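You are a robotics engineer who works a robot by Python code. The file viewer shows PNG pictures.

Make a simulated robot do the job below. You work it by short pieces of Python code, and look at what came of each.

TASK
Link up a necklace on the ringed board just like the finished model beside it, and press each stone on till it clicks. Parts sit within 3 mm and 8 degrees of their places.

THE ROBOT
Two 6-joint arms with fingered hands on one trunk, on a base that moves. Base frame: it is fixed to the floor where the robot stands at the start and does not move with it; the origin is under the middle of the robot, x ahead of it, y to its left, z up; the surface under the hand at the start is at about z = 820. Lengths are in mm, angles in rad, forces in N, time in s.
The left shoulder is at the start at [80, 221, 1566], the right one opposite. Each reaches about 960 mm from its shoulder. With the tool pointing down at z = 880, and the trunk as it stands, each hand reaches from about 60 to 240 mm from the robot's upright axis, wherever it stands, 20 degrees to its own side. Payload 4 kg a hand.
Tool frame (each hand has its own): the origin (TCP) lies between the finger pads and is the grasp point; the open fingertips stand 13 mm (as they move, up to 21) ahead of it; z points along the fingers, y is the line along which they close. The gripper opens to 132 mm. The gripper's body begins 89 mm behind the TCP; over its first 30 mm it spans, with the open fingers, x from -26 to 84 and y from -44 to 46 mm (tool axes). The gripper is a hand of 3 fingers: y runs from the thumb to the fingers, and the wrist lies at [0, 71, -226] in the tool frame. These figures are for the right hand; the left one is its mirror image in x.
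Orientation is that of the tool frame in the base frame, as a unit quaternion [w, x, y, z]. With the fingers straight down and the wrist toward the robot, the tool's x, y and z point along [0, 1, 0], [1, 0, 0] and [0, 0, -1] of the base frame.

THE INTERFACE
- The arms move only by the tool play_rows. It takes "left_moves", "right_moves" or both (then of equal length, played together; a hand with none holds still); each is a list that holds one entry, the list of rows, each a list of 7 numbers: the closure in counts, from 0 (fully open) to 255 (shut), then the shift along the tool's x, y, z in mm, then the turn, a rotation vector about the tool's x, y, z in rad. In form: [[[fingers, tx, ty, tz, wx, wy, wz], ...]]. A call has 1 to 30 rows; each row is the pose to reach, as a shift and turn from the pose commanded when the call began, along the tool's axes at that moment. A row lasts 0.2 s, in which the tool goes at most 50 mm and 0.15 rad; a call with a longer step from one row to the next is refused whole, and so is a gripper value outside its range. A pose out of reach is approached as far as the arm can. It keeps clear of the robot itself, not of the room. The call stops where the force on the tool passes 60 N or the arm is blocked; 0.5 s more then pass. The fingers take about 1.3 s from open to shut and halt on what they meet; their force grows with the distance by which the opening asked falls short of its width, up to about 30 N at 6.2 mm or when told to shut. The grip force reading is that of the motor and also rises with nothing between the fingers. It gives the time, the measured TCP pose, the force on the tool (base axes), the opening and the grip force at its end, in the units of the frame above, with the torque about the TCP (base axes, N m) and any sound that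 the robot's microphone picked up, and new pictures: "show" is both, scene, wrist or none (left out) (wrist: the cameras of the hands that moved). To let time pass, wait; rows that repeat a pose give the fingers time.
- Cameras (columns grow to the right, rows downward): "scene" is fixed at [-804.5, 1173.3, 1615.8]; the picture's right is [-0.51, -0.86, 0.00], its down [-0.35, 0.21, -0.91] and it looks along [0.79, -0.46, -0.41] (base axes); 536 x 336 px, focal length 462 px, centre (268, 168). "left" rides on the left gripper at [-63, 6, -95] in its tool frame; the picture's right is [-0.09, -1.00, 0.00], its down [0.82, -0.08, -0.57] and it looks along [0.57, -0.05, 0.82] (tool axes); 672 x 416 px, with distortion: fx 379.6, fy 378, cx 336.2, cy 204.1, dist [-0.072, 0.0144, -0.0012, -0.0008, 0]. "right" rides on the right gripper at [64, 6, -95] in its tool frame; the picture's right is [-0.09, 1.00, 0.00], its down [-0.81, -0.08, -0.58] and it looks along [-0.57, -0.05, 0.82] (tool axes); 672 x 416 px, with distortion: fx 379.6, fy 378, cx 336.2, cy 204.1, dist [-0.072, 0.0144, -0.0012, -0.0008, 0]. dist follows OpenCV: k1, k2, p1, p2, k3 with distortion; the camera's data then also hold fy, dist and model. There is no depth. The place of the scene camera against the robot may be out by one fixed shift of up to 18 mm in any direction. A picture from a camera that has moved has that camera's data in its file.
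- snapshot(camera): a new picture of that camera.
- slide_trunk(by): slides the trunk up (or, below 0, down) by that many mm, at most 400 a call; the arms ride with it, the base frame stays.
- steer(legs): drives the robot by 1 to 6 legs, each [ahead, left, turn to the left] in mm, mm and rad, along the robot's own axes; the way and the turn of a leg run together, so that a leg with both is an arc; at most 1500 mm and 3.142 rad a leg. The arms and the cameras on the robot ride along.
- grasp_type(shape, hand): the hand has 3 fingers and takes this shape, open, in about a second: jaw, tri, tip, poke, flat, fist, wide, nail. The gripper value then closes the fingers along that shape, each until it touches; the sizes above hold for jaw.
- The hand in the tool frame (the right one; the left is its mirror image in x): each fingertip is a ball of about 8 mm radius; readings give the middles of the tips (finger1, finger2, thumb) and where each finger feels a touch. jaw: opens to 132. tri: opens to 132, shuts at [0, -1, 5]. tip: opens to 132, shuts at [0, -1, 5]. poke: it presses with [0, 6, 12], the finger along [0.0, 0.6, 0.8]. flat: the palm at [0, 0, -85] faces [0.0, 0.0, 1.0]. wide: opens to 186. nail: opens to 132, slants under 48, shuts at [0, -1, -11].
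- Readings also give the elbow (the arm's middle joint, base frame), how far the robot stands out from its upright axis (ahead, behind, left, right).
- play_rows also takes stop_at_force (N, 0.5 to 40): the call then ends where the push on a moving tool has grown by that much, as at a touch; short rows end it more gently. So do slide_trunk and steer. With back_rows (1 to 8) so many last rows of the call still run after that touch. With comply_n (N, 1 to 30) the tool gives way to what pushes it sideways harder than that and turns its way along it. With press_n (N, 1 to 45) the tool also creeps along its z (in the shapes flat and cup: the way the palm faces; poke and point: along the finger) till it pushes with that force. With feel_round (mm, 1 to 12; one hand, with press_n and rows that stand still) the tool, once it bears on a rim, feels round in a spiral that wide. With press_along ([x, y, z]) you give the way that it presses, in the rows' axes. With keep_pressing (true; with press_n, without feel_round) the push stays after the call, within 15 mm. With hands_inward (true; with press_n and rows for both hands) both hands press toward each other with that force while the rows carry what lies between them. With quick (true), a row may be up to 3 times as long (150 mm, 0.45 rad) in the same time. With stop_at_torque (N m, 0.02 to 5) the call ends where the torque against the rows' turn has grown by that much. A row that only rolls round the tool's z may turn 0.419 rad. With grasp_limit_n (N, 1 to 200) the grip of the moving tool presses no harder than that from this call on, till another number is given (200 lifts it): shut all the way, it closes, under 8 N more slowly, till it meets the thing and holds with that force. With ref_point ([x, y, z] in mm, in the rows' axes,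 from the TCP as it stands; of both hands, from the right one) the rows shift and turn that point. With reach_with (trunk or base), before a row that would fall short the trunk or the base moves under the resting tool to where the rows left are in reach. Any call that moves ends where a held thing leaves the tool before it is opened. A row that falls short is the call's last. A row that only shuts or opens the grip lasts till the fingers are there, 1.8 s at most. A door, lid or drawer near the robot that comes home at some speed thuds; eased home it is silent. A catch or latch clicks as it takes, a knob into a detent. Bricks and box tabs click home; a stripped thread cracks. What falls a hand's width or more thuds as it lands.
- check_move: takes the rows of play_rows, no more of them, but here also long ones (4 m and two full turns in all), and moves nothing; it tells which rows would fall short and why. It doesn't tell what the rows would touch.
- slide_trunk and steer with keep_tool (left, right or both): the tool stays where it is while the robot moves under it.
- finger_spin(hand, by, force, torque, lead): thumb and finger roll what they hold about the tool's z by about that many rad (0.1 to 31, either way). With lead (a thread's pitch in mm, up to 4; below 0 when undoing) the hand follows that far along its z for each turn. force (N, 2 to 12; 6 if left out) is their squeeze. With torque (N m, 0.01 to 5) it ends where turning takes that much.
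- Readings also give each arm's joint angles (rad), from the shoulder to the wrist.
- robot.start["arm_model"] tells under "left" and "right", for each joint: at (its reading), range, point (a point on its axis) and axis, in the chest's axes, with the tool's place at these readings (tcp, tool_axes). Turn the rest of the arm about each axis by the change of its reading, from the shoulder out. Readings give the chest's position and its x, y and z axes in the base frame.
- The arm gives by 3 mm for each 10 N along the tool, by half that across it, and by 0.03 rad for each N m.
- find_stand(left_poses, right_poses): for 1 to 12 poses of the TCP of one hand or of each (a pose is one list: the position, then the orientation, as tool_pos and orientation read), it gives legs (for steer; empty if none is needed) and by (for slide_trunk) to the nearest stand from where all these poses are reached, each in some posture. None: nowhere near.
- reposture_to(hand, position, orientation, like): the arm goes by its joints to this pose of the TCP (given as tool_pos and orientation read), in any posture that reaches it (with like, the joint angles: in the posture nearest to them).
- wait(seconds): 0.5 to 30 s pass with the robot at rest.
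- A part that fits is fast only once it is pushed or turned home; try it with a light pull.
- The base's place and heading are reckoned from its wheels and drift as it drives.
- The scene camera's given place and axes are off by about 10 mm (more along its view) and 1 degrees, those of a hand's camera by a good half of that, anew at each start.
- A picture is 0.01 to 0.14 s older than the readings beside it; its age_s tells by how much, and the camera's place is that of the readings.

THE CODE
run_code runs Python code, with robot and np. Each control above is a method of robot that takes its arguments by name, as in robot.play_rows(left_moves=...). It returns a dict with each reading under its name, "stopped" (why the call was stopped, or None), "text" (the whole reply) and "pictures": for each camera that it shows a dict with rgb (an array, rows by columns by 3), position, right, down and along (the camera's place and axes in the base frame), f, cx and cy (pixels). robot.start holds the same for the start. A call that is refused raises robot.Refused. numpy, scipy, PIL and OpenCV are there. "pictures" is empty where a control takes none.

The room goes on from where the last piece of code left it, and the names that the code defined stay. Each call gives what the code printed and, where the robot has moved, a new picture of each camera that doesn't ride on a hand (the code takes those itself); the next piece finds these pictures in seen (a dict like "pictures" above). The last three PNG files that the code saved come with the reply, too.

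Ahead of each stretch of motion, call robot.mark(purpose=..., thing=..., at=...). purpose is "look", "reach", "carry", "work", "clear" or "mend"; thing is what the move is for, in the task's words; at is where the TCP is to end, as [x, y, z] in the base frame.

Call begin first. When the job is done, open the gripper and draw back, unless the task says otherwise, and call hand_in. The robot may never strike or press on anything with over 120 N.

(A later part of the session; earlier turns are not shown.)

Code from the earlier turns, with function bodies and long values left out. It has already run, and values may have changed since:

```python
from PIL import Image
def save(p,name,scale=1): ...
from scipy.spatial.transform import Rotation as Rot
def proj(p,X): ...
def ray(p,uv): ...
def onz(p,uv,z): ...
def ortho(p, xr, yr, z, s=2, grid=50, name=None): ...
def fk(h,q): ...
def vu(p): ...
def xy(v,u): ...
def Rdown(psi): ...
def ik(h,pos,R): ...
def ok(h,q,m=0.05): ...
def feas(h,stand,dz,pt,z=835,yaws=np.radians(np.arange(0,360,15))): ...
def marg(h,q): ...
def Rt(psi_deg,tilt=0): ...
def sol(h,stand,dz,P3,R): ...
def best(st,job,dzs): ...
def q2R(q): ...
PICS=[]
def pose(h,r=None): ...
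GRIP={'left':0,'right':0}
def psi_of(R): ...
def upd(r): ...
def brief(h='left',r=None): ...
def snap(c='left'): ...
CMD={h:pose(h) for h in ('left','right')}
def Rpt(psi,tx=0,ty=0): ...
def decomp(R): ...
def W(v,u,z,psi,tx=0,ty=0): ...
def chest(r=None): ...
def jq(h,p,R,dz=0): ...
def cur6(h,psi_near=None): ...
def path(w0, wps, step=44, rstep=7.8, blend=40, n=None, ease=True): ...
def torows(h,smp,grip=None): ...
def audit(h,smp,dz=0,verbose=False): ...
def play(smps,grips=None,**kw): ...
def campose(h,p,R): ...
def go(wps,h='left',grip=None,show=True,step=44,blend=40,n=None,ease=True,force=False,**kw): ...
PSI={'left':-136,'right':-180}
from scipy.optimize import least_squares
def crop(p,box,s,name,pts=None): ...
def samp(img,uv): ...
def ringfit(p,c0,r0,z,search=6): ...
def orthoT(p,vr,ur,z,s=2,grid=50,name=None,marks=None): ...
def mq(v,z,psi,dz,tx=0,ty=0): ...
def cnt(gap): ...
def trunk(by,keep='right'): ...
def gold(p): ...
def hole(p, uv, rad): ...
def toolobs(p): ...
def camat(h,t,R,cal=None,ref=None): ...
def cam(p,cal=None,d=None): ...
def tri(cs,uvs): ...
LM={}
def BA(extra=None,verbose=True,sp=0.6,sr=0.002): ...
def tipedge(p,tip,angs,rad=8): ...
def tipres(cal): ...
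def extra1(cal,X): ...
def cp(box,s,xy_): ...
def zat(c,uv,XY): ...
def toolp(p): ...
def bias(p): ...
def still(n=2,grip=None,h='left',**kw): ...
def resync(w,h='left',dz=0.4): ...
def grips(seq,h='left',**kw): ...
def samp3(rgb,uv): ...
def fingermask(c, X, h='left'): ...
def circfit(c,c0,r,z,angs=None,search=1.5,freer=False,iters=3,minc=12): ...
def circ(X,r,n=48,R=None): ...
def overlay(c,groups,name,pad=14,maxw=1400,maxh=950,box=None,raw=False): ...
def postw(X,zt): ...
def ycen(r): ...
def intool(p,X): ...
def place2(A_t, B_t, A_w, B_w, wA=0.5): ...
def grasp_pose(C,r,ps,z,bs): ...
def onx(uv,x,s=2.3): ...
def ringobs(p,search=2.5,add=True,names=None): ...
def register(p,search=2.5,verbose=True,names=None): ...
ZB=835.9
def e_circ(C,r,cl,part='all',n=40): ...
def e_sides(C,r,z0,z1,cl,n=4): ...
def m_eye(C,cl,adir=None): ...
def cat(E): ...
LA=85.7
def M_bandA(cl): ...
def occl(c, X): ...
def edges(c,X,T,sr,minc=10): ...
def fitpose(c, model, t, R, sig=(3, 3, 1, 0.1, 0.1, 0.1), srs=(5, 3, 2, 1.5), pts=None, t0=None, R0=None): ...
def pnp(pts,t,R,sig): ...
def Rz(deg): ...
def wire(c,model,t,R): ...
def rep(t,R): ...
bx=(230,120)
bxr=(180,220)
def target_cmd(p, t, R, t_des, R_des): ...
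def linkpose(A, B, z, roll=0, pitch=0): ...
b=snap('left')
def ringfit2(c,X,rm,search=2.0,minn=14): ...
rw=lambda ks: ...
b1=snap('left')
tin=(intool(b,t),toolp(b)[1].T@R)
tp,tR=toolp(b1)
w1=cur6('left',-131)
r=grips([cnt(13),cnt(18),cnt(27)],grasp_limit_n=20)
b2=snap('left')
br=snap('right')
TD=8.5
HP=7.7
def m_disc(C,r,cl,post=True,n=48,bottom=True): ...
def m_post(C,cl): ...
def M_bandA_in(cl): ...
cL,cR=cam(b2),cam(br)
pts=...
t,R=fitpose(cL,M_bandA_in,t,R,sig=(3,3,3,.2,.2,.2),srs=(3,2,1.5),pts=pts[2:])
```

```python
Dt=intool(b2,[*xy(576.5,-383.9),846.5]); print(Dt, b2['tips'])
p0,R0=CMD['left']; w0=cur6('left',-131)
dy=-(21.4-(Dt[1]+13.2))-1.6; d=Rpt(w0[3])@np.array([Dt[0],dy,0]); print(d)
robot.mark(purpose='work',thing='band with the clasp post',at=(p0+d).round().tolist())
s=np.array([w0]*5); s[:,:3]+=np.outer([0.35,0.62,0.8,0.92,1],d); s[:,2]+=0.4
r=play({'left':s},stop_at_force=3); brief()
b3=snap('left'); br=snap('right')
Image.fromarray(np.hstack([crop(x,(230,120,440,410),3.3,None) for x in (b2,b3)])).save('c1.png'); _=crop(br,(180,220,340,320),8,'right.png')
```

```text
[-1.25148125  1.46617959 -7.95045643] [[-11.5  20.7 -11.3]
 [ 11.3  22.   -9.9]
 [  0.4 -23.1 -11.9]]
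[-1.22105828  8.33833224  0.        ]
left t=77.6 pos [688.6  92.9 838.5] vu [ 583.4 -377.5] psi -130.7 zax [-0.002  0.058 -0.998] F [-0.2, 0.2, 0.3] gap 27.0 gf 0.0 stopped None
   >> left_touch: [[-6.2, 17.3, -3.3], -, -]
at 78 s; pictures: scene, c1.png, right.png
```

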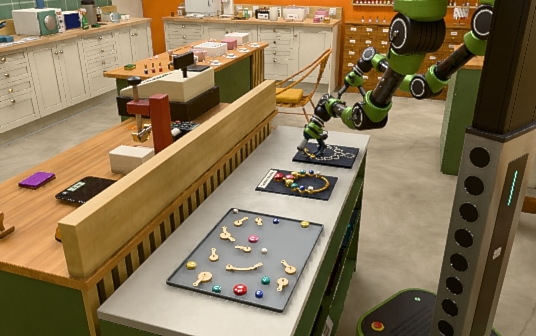

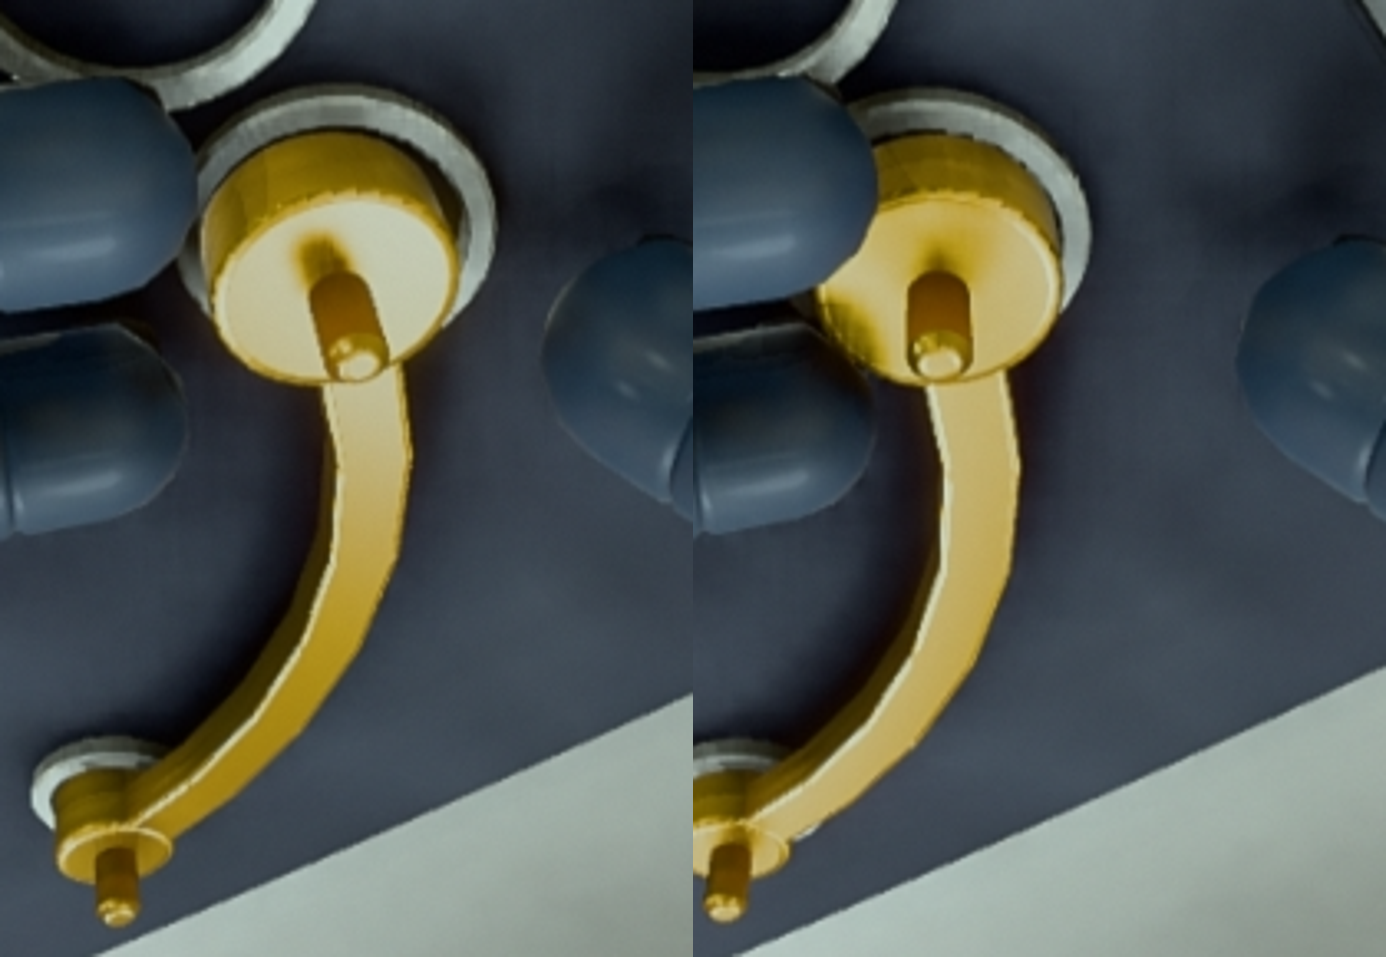

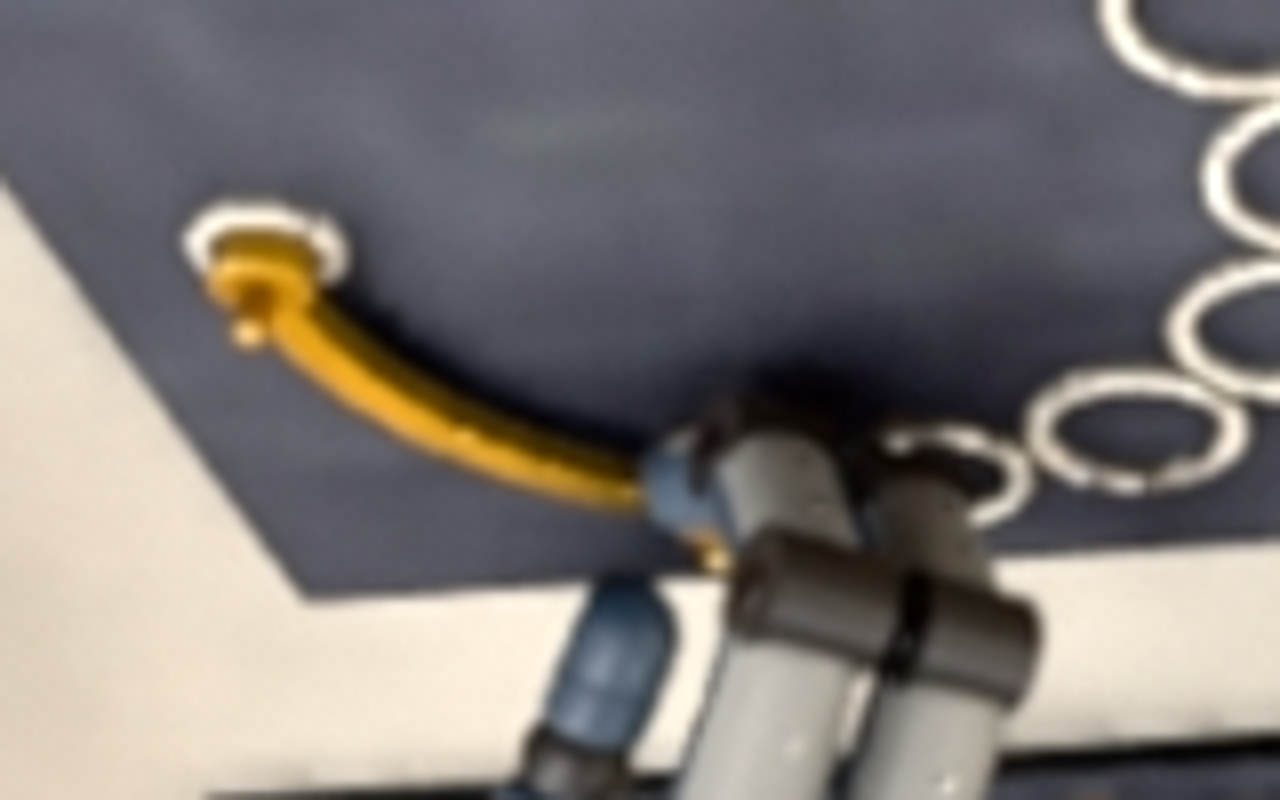

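```python
register(b3); register(br); cL,cR=cam(b3),cam(br)
pts=[(cL,[0,0,HP],cp(bx,3.3,(936-693,363)),0.7),(cL,[0,0,0],cp(bx,3.3,(938-693,295)),1.5),(cL,[LA,0,HP],cp(bx,3.3,(724-693,909)),0.7),(cL,[LA,0,0],cp(bx,3.3,(733-693,856)),1.0),
     (cR,[0,0,HP],cp(bxr,8,(711,553)),0.7),(cR,[LA,0,HP],cp(bxr,8,(248,335)),0.7)]
t,R=pnp(pts,t,R,(10,10,10,1,1,1)); rep(t,R)
for nm,x,k in (('disc',0,'wL'),('far',LA,'clasp')):
    X=t+R@[x,0,-TD]; print(nm,'bottom centre - ring',vu(X-LM[k]).round(2),'z over board %.1f'%(X[2]-ZB))
ZF=825.5
c8,c9=cam(PICS[8]),cam(PICS[9])
for c_,u in ((c8,np.array([1205,571])/2.3-.28),(c9,np.array([907,205])/1.5-.17)):
    print(vu(onz(c_,u,ZF+TD+HP)[0]))
print(vu(LM['eB']))
_=orthoT(c8,(490,720),(380,560),ZF+TD,4,20,'o.png'); _=crop(PICS[9],(520,10,672,200),5,'c1.png')
for ps_ in (-60,-65,-70): print(ps_,np.round(mq((604,455),826,ps_,0),2),np.round(mq((604,455),860,ps_,0),2),np.round(mq((577,-524),840,ps_-151,0),2),np.round(mq((577,-524),870,ps_-151,0),2))
```

```text
reg 52 ['tL', 'bL'] d [-0.78  0.26 -0.13] [-0.0001  0.     -0.    ] res 0.41
reg 53 ['pend', 'cen', 'yL', 'tL', 'yR', 'tR', 'bR', 'wR'] d [-0.04  0.04  0.03] [ 0.0001  0.0002 -0.0002] res 0.45
   pnp res [ 0.1 -0.5  0.   0.9 -0.1  1.5  0.  -1.9  0.8  0.5 -0.7 -0.9]
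   pose vu [ 577.66 -383.66] z 844.99 dir -55.24 pitch(up+) -0.2 roll(left up+) 0.4
disc bottom centre - ring [ 1.43 -0.04] z over board 0.6
far bottom centre - ring [ 0.26 -0.68] z over board 0.2
[603.42792393 448.20437431]
[602.29734187 445.44704763]
[527.21338594 413.21632424]
-60 [ 0.21 -1.61] [ 0.29 -1.69] [ 0.21 -2.5 ] [ 0.28 -2.55]
-65 [ 0.23 -1.69] [ 0.31 -1.77] [ 0.22 -2.62] [ 0.29 -2.67]
-70 [ 0.26 -1.77] [ 0.33 -1.85] [ 0.23 -2.76] [ 0.21 -2.79]
at 78 s; pictures: o.png, c1.png
```

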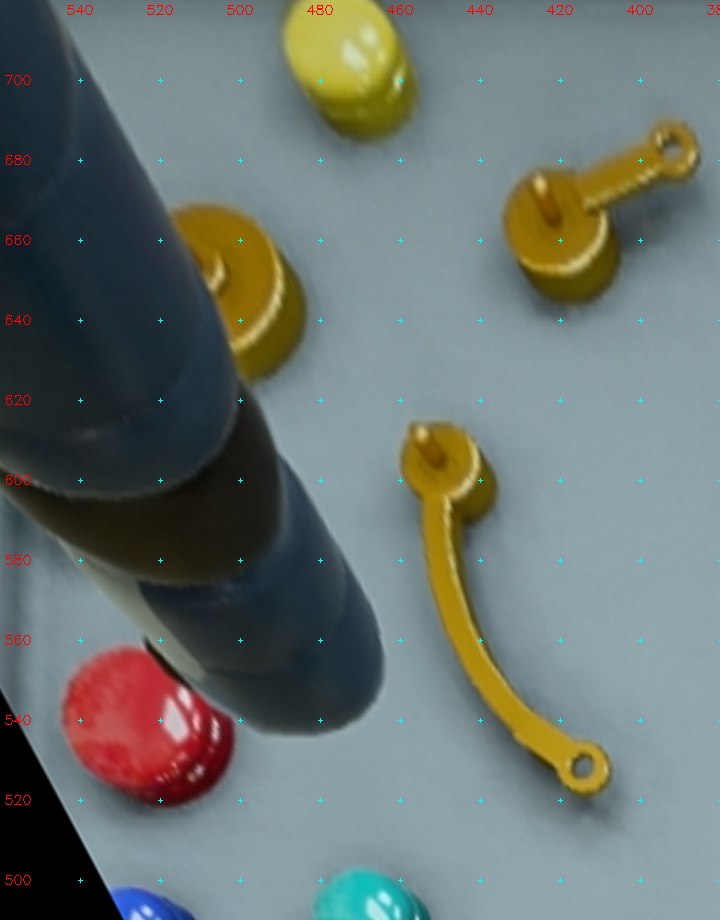

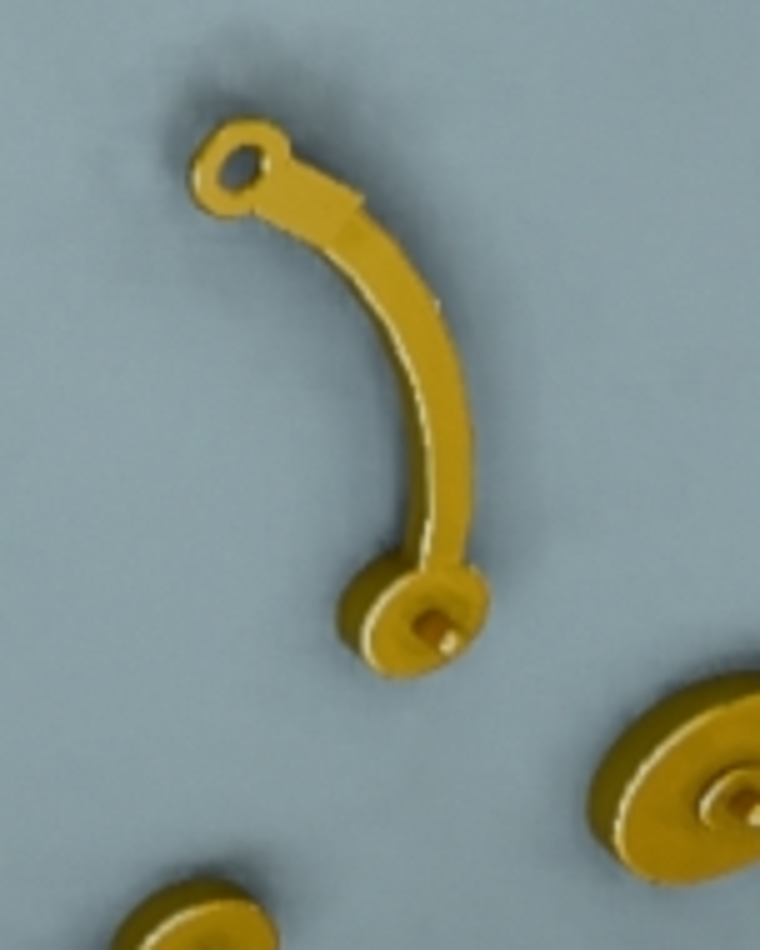

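```python
w0=cur6('left',-131); wu=w0.copy(); wu[:3]+=Rpt(w0[3])@[0,3,0]; wu[2]=850; wv=wu.copy(); wv[2]=880; wv[4:]=0
wg=W(562,432,852,-69)
robot.mark(purpose='reach',thing='band with the eye',at=[*xy(604,450).round(),825])
r=go([wu,wv,W(560,-20,882,-128),W(545,400,872,-75),wg],blend=40,step=46)
a=snap('left'); save(a,'left.png',2.3)
```

```text
left t=83.0 pos [145.1 693.1 849.8] vu [561.1 431.9] psi -69.1 zax [ 0.004 -0.002 -1.   ] F [-0.9, -0.8, -0.5] gap 26.7 gf 0.1 stopped None
   err to cmd [-0.6 -0.6 -2.2]
at 83 s; pictures: scene, left.png
```

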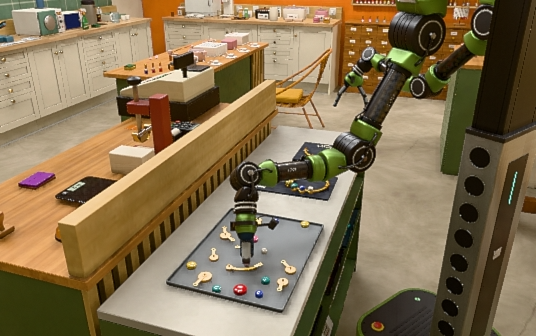

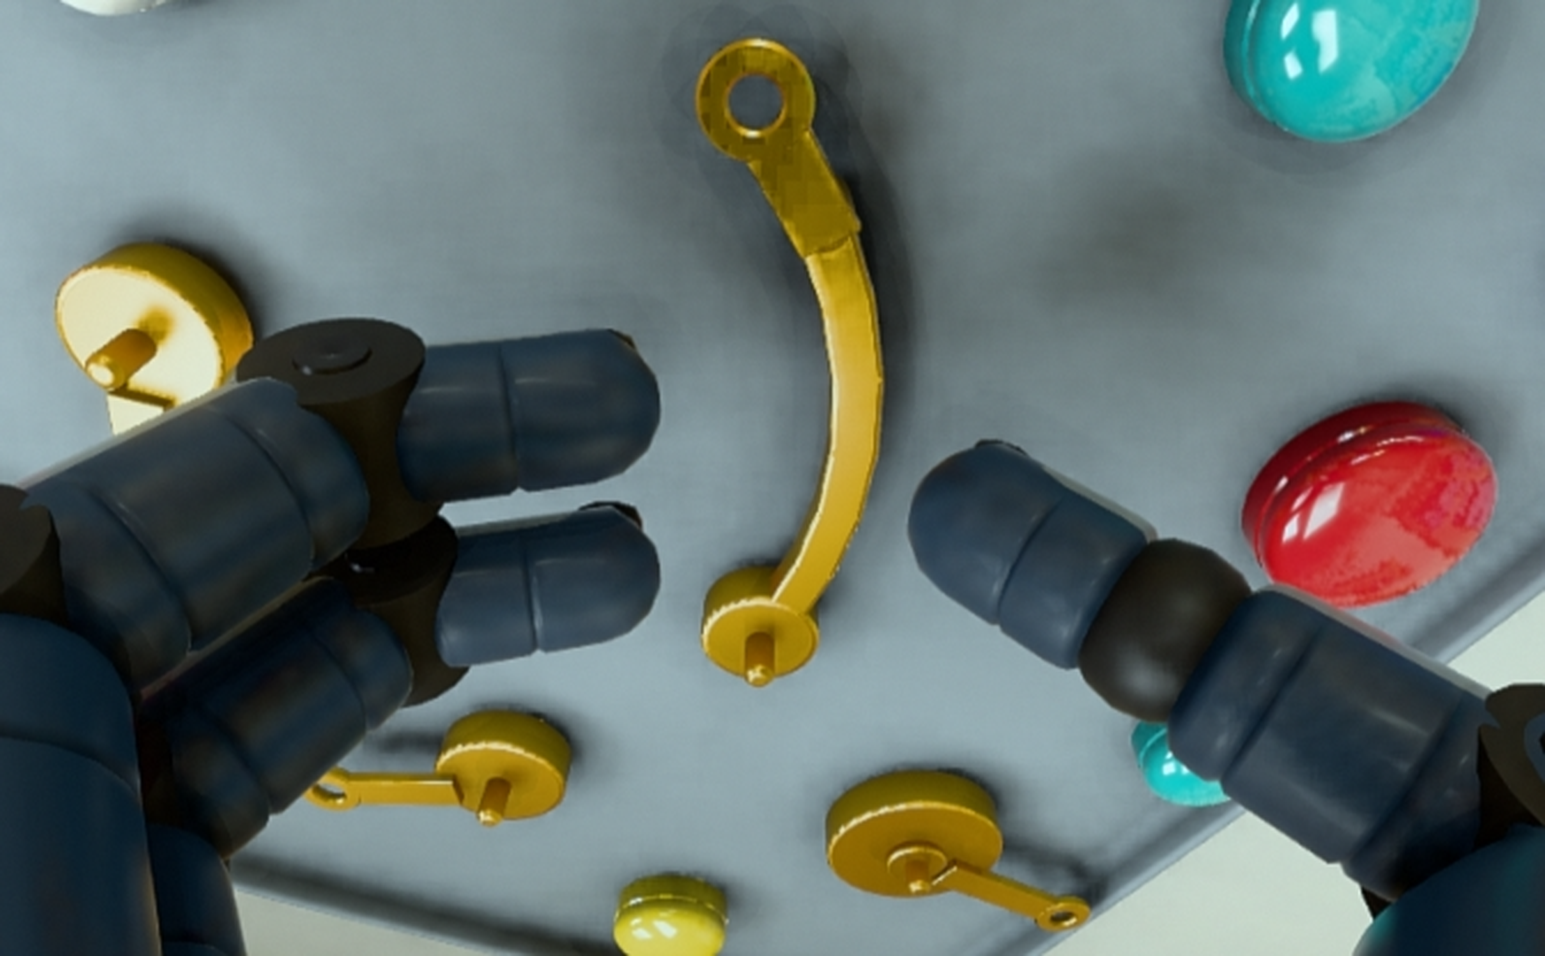

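```python
LB=86.1
def M_bandB0(cl): return cat(m_disc([0,0],10,cl)+m_eye(np.array([LB,0.]),cl,np.array([-0.85,-0.52])))
c=cam(a); pB=a
D=onz(c,np.array([758,673])/2.3-.28,ZF+TD+HP)[0]; E=onz(c,np.array([756,101])/2.3-.28,ZF+TD+1)[0]; d=vu(E)-vu(D); print(vu(D),vu(E),np.linalg.norm(d))
t=np.r_[D[:2],ZF+TD]; R=Rz(np.degrees(np.arctan2(d[1],d[0])))
t,R=fitpose(c,M_bandB0,t,R,sig=(3,3,1.5,.003,.003,.1)); rep(t,R); tB,RB=t,R
# bar outline
xs=np.arange(13,64,2.0); Rc=76.0; yc=np.sqrt(Rc**2-(LB/2)**2); mid=yc-np.sqrt(Rc**2-(xs-LB/2)**2); an=np.arctan2(mid-yc,xs-LB/2); N=np.stack([np.cos(an),np.sin(an),0*an],1); T=np.stack([-np.sin(an),np.cos(an),0*an],1)
BAR=[]
for off,z in ((3.3,-0.6),(-3.3,-4.0)):
    X=np.c_[xs,mid,np.full(len(xs),z)]+N*off
    for sr in (5,2):
        q,nv,good=edges(c,t+X@R.T,T@R.T,sr); X=(onz(c,q,t[2]+z)-t)@R
    print(np.round(np.hypot(X[:,0]-LB/2,X[:,1]-yc)-Rc,1)); BAR.append((X,T))
def M_bandB(cl): return cat(m_disc([0,0],10,cl)+m_eye(np.array([LB,0.]),cl,np.array([-0.85,-0.52]))+BAR)
overlay(c,[wire(c,M_bandB,t,R)],'c1.png',box=(290,5,400,160),raw=True);overlay(c,[wire(c,M_bandB,t,R)],'c2.png',box=(290,155,400,310),raw=True)
print(bias(a))
```

```text
[605.27933832 449.80818911] [527.76707276 413.01929727] 85.79961465073211
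   fit: n 99/136 med 0.31 px sd [0.102 0.144 0.209 0.008 0.003 0.001]
   pose vu [606.22 450.36] z 833.69 dir -154.61 pitch(up+) -1.5 roll(left up+) -0.6
[3.3 3.6 3.5 3.  2.9 3.4 3.  3.2 3.  2.9 3.7 3.  3.  3.1 2.8 3.  2.9 2.9
 3.8 3.  3.  2.9 3.8 3.1 4.  3.9]
[-1.9 -2.  -2.1 -2.4 -2.4 -2.3 -2.3 -2.4 -2.6 -2.6 -2.7 -2.7 -2.6 -2.7
 -2.9 -3.  -3.  -3.  -2.9 -3.1 -3.3 -3.3 -3.2 -3.1 -3.3 -3.5]
c1.png box (290, 5, 400, 160) scale 6
c2.png box (290, 155, 400, 310) scale 6
(array([-0.91826254, -1.74683228, -2.21544466]), array([-0.06622246, -0.29238143, -0.0908117 ]))
at 83 s; pictures: c1.png, c2.png
```

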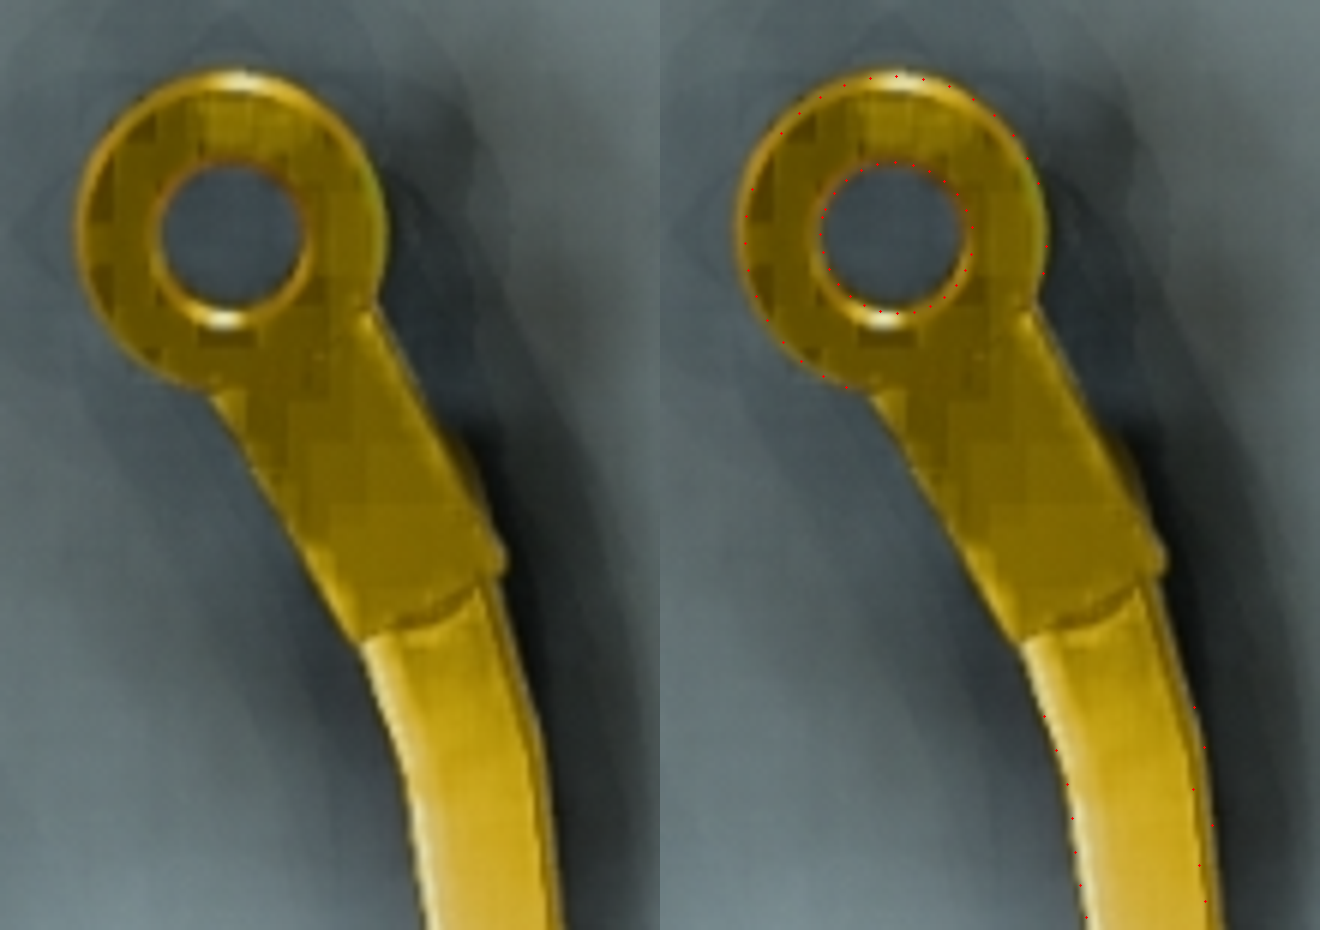

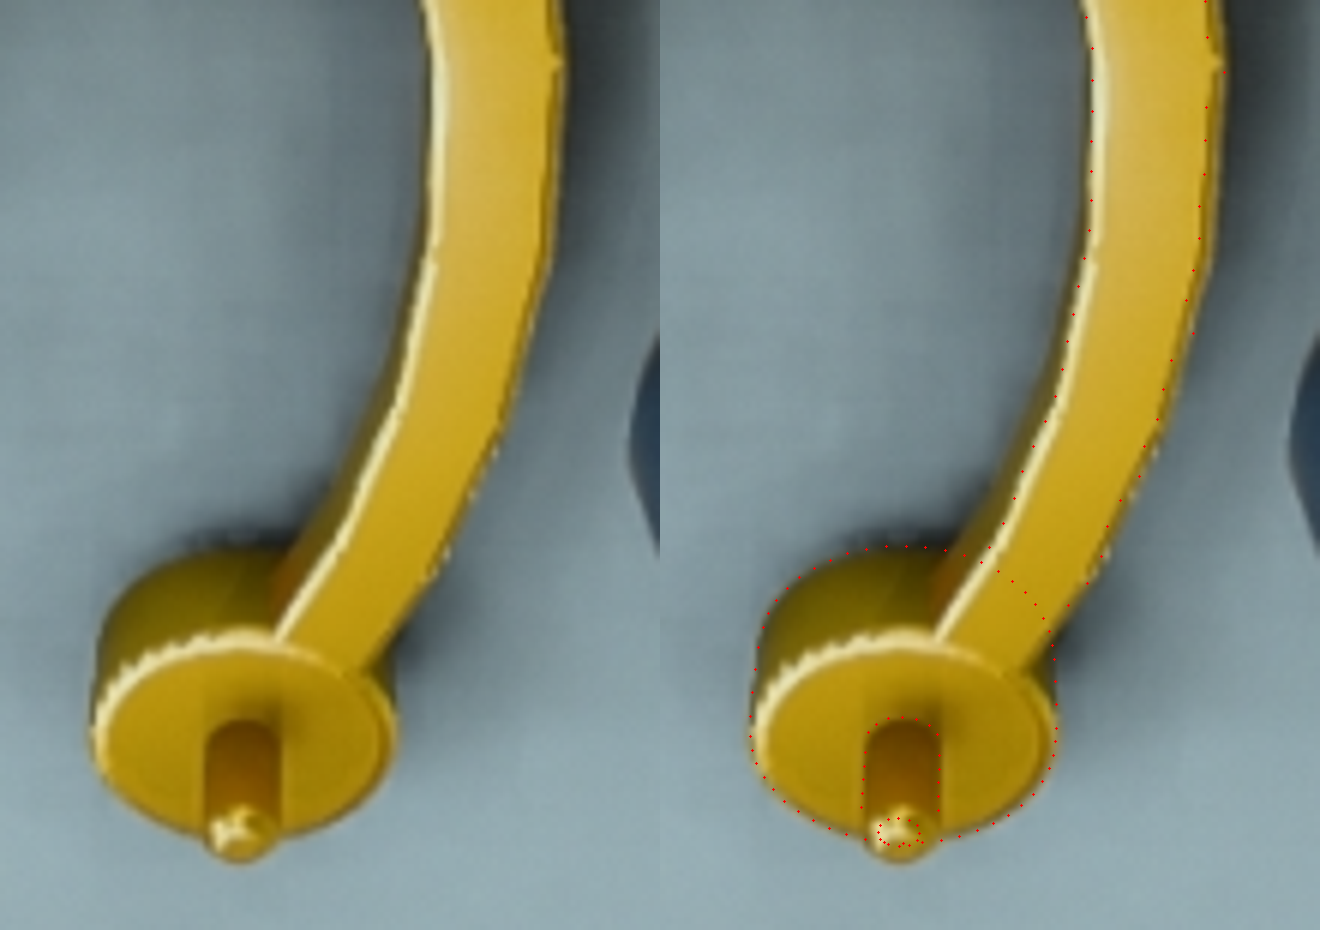

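```python
HP=8.2; RH=3.2; RE=6.7
def m_eye(C,cl,adir=None):
    E=[e_circ([*C,1.7],RE,cl,'far',36),e_circ([*C,0.3],RE,cl,'near',36),e_circ([*C,1.7],RH,cl,'near',28),e_circ([*C,0.3],RH,cl,'far',28)]
    if adir is not None:
        for j in (0,1):
            X,T=E[j]; m=((X[:,:2]-C)@adir)<4.8; E[j]=(X[m],T[m])
    return E
def fitpose(c,model,t,R,sig=(3,3,1,0.1,0.1,0.1),srs=(5,3,2,1.5),pts=None,t0=None,R0=None,quiet=False):
    t0=t.copy() if t0 is None else t0; R0=R.copy() if R0 is None else R0; x=np.r_[t-t0,Rot.from_matrix(R@R0.T).as_rotvec()]; sig=np.array(sig,float)
    P_=lambda x:(t0+x[:3],Rot.from_rotvec(x[3:]).as_matrix()@R0)
    for sr in srs:
        t,R=P_(x); Xl,Tl=model(R.T@(c['position']-t)); q,nv,good=edges(c,t+Xl@R.T,Tl@R.T,sr); fs=max(0.7,sr/2.5)
        def f(x):
            t,R=P_(x); e=((proj(c,t+Xl[good]@R.T)-q[good])*nv[good]).sum(1)
            r=[x/sig,np.sign(e)*fs*np.sqrt(np.log1p((e/fs)**2))/1.2]
            for (cc,xl,uv,s) in pts or []: r.append((proj(cc,t+R@np.array(xl))-uv)/s)
            return np.concatenate(r)
        s=least_squares(f,x,x_scale=sig); x=s.x
    t,R=P_(x); e=((proj(c,t+Xl[good]@R.T)-q[good])*nv[good]).sum(1)
    if not quiet: print('   fit: n %d/%d med %.2f px'%((np.abs(e)<0.8).sum(),len(good),np.median(np.abs(e))),'sd',np.sqrt(np.diag(np.linalg.inv(s.jac.T@s.jac))).round(3))
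    return t,R
d=vu(E)-vu(D); t=np.r_[D[:2],ZF+TD]; R=Rz(np.degrees(np.arctan2(d[1],d[0])))
t,R=fitpose(c,M_bandB0,t,R,sig=(3,3,1.5,.003,.003,.1)); rep(t,R); tB,RB=t,R
BAR=[(np.c_[xs,mid,np.full(len(xs),z)]+N*off,T) for off,z in ((3.6,-0.9),(-3.2,-4.0))]
overlay(c,[wire(c,M_bandB,t,R)],'c1.png',box=(290,5,400,160));overlay(c,[wire(c,M_bandB,t,R)],'c2.png',box=(290,155,400,310))
ps=-70.0; bs=bias(a)[0]
def grasp_w(C,r,ps,z,bs,tx=0):
    # nail pinch: disc centre at tool (0.6, ycen-1)
    p=np.array([C[0],C[1],z])-Rpt(ps)@np.array([0.6,ycen(r)-1.0,0])-bs; return np.r_[p,ps,tx,0]
w=grasp_w(t,10,ps,ZF+8,bs); w1=w.copy(); w1[2]+=17
r=go([w1,w],blend=15,step=20)
a=snap('left'); _=crop(a,(180,0,520,300),3.2,'c3.png')
```

```text
fit: n 102/136 med 0.30 px sd [0.092 0.105 0.181 0.003 0.003 0.001]
   pose vu [605.75 450.2 ] z 834.29 dir -154.48 pitch(up+) -0.1 roll(left up+) 0.0
c1.png box (290, 5, 400, 160) scale 6
c2.png box (290, 155, 400, 310) scale 6
left t=84.4 pos [165.2 736.9 833. ] vu [604.9 452.1] psi -69.9 zax [ 0.007 -0.005 -1.   ] F [0.4, -0.4, -0.3] gap 26.7 gf 0.1 stopped None
   err to cmd [-1.3 -1.  -2.7]
at 84 s; pictures: scene, c1.png, c2.png, c3.png
```

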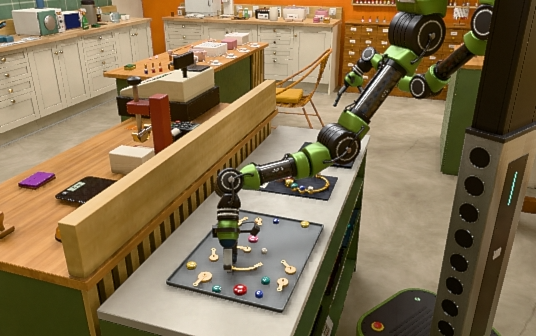

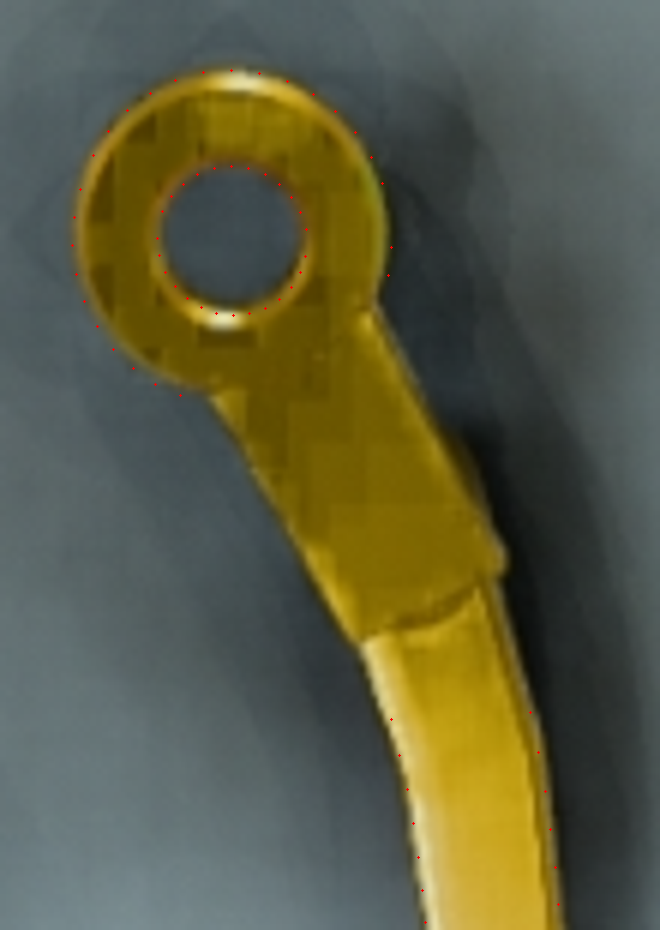

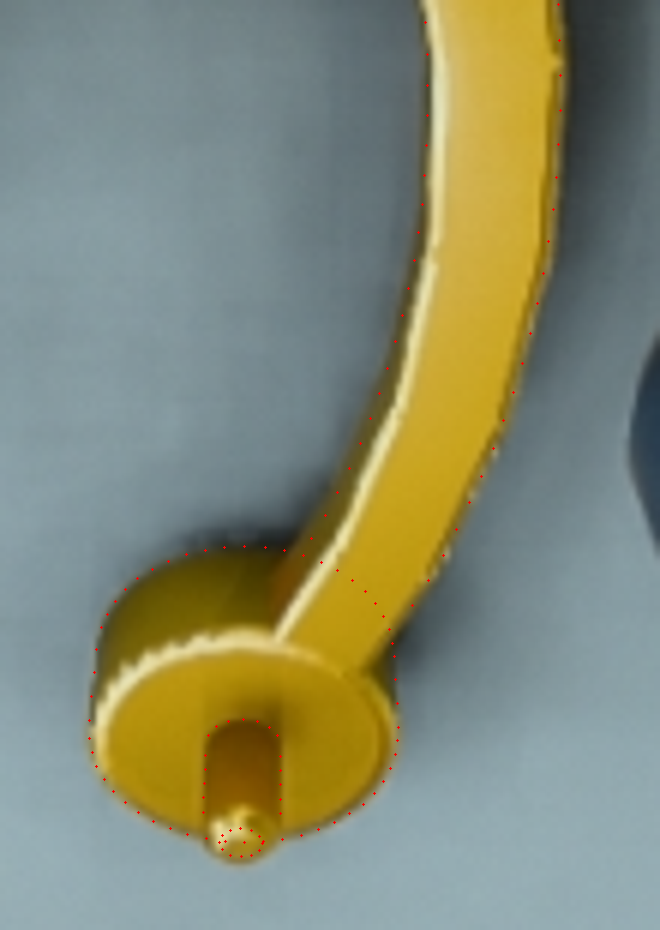

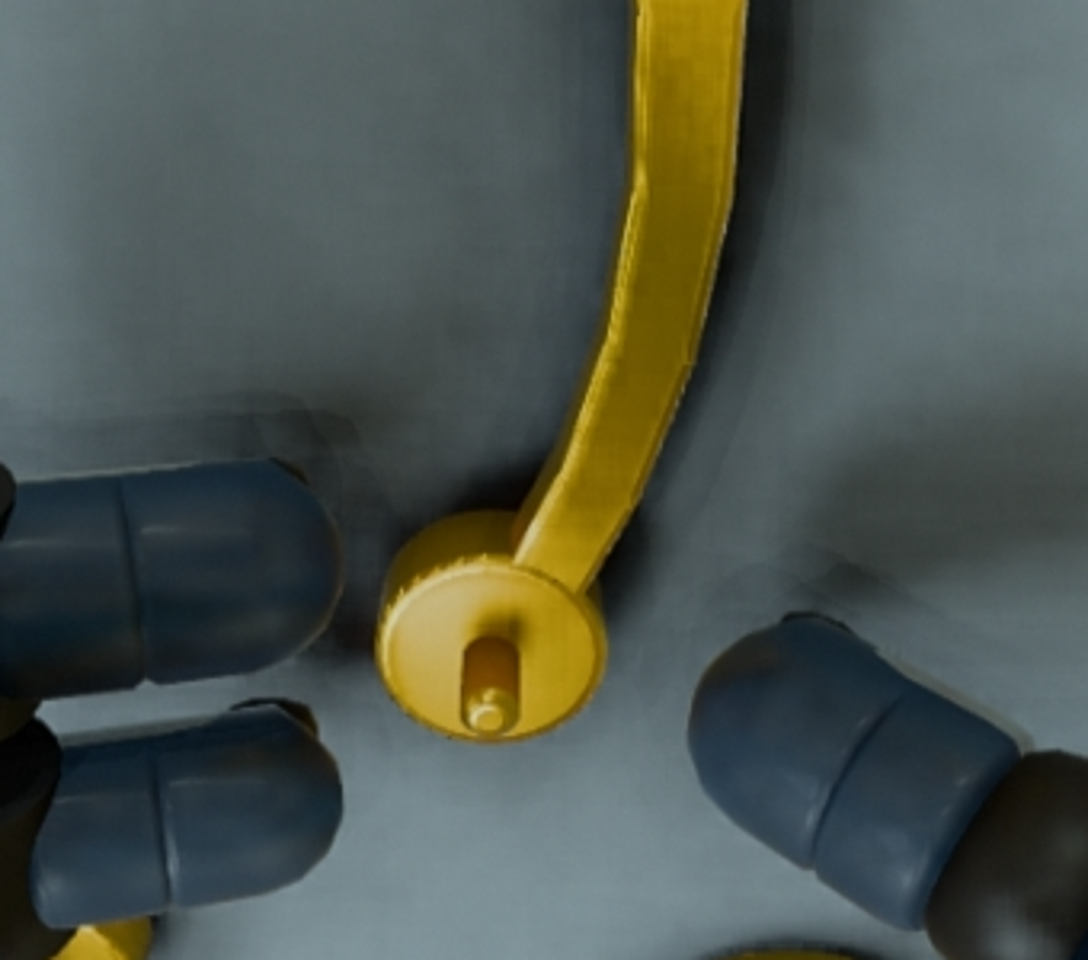

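```python
c=cam(a); t,R=fitpose(c,M_bandB,tB,RB,sig=(3,3,1,.003,.003,.02)); rep(t,R); Dt=intool(a,t); print(Dt)
def touch_close(Dt,r,lim=5,press=3,xc=0.8):
    w1=cur6('left',PSI['left']); w1[:2]+=(CMD['left'][1]@np.array([Dt[0]-xc,Dt[1]-(ycen(r)-1.0),0]))[:2]
    drop=Dt[2]+TD+0.9   # way down till the thumb's nail meets the floor
    dd=[d for d in np.r_[drop-5,drop-2.5,drop-1+1.1*np.arange(6)] if d>0.5]
    s=np.array([w1]*len(dd)); s[:,2]-=dd; zb=pose('left')[0][2]-CMD['left'][0][2]
    r_=play({'left':s},stop_at_force=3.0); resync(w1,dz=-zb-0.3); brief()
    keep=CMD['left']; z0=pose('left')[0][2]
    r_=grips([GRIP['left']]+[255]*4,grasp_limit_n=lim,press_n=press); brief(); print(r_['left_fingertips'])
    CMD['left']=(keep[0]+[0,0,-1.2],keep[1])
touch_close(Dt,10)
a1=snap('left'); _=crop(a1,(180,0,520,300),3.2,'c3.png')
```

```text
fit: n 94/188 med 0.25 px sd [0.149 0.267 0.406 0.003 0.003 0.003]
   pose vu [606.36 450.99] z 834.06 dir -155.02 pitch(up+) -0.1 roll(left up+) -0.0
[ 1.69696884  1.1091397  -1.79445571]
left t=86.4 pos [167.  739.3 824. ] vu [607.8 452.8] psi -70.1 zax [ 0.005 -0.001 -1.   ] F [0.2, 0.1, 1.7] gap 27.2 gf 0.0 stopped stopped in row 8 (left hand): the force on the tool changed by as much as was asked; the commanded pose now lies on the row's line, as far along as the tool got
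   >> left_touch: [-, -, [-1.2, -20.7, -2.0]]
left t=88.4 pos [166.2 737.  822.6] vu [605.7 451.6] psi -70.1 zax [ 0.005 -0.001 -1.   ] F [-0.4, -1.0, 2.2] gap 13.2 gf 4.7 stopped None
   >> left_touch: [[-7.2, 8.0, -6.0], [6.9, 9.1, -5.5], [-0.1, -9.6, -9.4]]
[[-12.5, 13.1, -11.2], [11.8, 13.3, -10.9], [0.3, -14.7, -13.8]]
at 88 s; pictures: scene, c3.png
```

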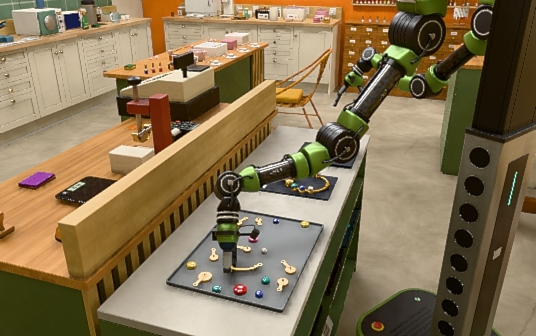

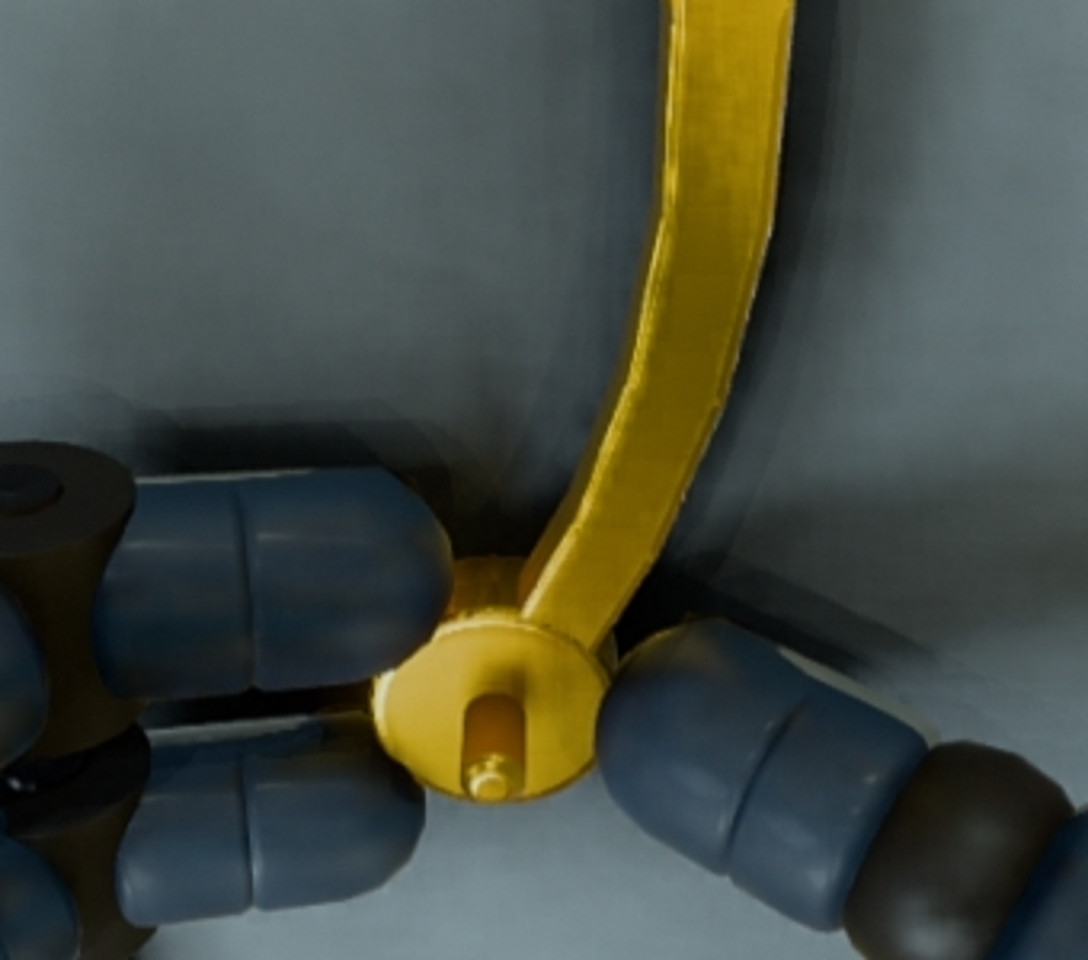

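```python
robot.mark(purpose='carry',thing='band with the eye',at=[*xy(577,-524).round(),840])
w=cur6('left',ps); s=np.array([w]*4); s[:,2]+=[4,10,16,20]
r=play({'left':s}); brief(); print(r['left_fingertips'])
b=snap('left')
Image.fromarray(np.hstack([crop(x,(250,0,450,280),3.4,None) for x in (a1,b)])).save('c1.png')
c=cam(a1); t,R=fitpose(c,M_bandB,t,R,sig=(3,3,1,.003,.003,.03)); rep(t,R); tin0=(intool(a1,t),toolp(a1)[1].T@R); print(tin0[0])
def track(p,model,tin,sig=(1.5,1.5,1.5,.1,.1,.05),srs=(5,3,2,1.5),pts=None):
    tp,tR=toolp(p); t,R=fitpose(cam(p),model,tp+tR@tin[0],tR@tin[1],sig=sig,srs=srs,pts=pts); rep(t,R)
    o=(intool(p,t),tR.T@R); print('   in tool',o[0].round(2),'turn vs before',np.degrees(Rot.from_matrix(o[1]@tin[1].T).as_rotvec()).round(1)); return t,R,o
t,R,tin=track(b,M_bandB,tin0)
```

```text
left t=89.6 pos [166.9 736.7 841.2] vu [606.1 450.9] psi -70.1 zax [ 0.005 -0.001 -1.   ] F [0.0, 0.2, 0.0] gap 12.7 gf 5.3 stopped None
   >> left_touch: [[-6.9, 8.4, -6.7], [7.8, 9.1, -6.8], [0.9, -8.3, -11.3]]
[[-11.5, 14.3, -11.1], [11.8, 13.3, -10.9], [0.3, -14.7, -13.8]]
   fit: n 63/190 med 0.34 px sd [0.188 0.372 0.496 0.003 0.003 0.003]
   pose vu [606.48 451.42] z 833.83 dir -155.82 pitch(up+) -0.1 roll(left up+) -0.0
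[  0.89833804   0.72296054 -10.76781796]
   fit: n 72/189 med 0.34 px sd [0.199 0.363 0.493 0.013 0.014 0.004]
   pose vu [607.   450.74] z 851.50 dir -155.77 pitch(up+) -0.6 roll(left up+) -2.7
   in tool [  0.8    0.94 -10.57] turn vs before [ 2.7  0.3 -0.1]
at 90 s; pictures: scene, c1.png
```

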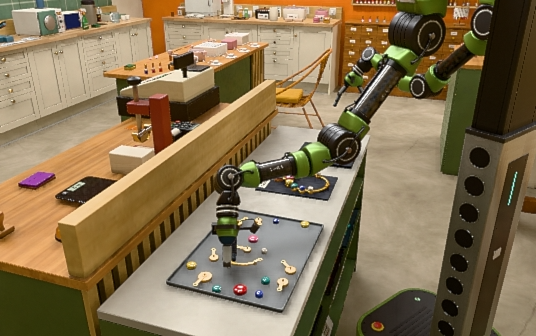

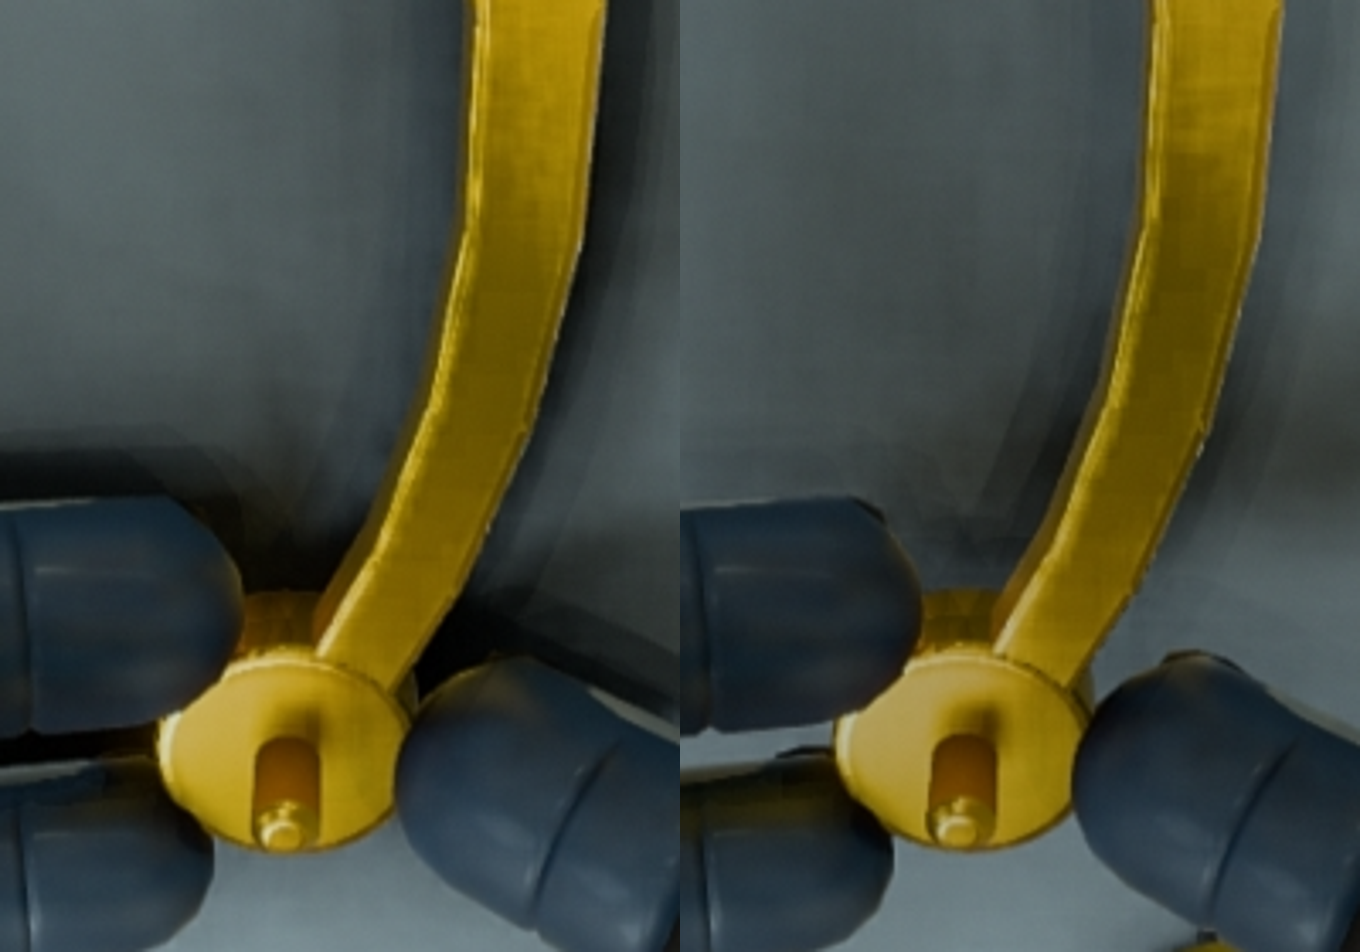

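```python
def spath(w0,wps,step=24,rstep=6.0,blend=60,ramp=3):
    d=path(w0,wps,step=step/20,rstep=rstep/20,blend=blend,ease=False); d=np.vstack([w0,d]); L=(len(d)-1)/20
    n=int(np.ceil(L+ramp)); 
    w=np.minimum(1,np.minimum((np.arange(n)+0.5)/ramp,(n-np.arange(n)-0.5)/ramp)); w=0.5-0.5*np.cos(np.pi*w)*1.0; w=0.25*np.minimum(1,np.minimum((np.arange(n)+0.5)/ramp,(n-np.arange(n)-0.5)/ramp))+0.75*w
    ss=np.cumsum(w)/w.sum()*(len(d)-1)
    return np.stack([np.interp(ss,np.arange(len(d)),d[:,k]) for k in range(6)],1)
def glide(wps,grip=None,show=True,mmin=0.02,step=24,rstep=6.0,blend=60,ramp=3,**kw):
    w0=cur6('left',PSI['left']); s=spath(w0,wps,step,rstep,blend,ramp); m=audit('left',s)
    if m<mmin: raise RuntimeError('path not ok %.2f'%m)
    assert len(s)<=30,len(s)
    r=play({'left':s},{'left':grip} if grip is not None else None,**kw); PSI['left']=s[-1][3]
    if show: brief()
    return r
r=glide([W(612,430,862,-74),W(660,30,866,-150)],blend=25); print(r['left_fingertips'])
b3=snap('left')
Image.fromarray(np.hstack([crop(x,(250,0,450,280),3.4,None) for x in (b,b3)])).save('c1.png')
t,R,tin=track(b3,M_bandB,tin)
```

```text
left t=94.6 pos [481.8 451.2 864.1] vu [659.4  29.2] psi -149.6 zax [ 0.008 -0.003 -1.   ] F [-0.2, 0.0, -0.8] gap 12.4 gf 4.7 stopped None
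   >> left_touch: [[-7.1, 7.8, -7.1], [6.9, 8.5, -7.3], [0.9, -7.4, -11.0]]
[[-11.5, 14.3, -11.1], [11.8, 13.3, -10.9], [0.3, -14.7, -13.8]]
   fit: n 76/189 med 0.30 px sd [0.369 0.129 0.466 0.015 0.013 0.004]
   pose vu [658.42  27.1 ] z 874.54 dir 124.82 pitch(up+) -1.2 roll(left up+) -3.2
   in tool [  0.68   0.94 -10.81] turn vs before [ 0.2  0.2 -0.2]
at 95 s; pictures: scene, c1.png
```

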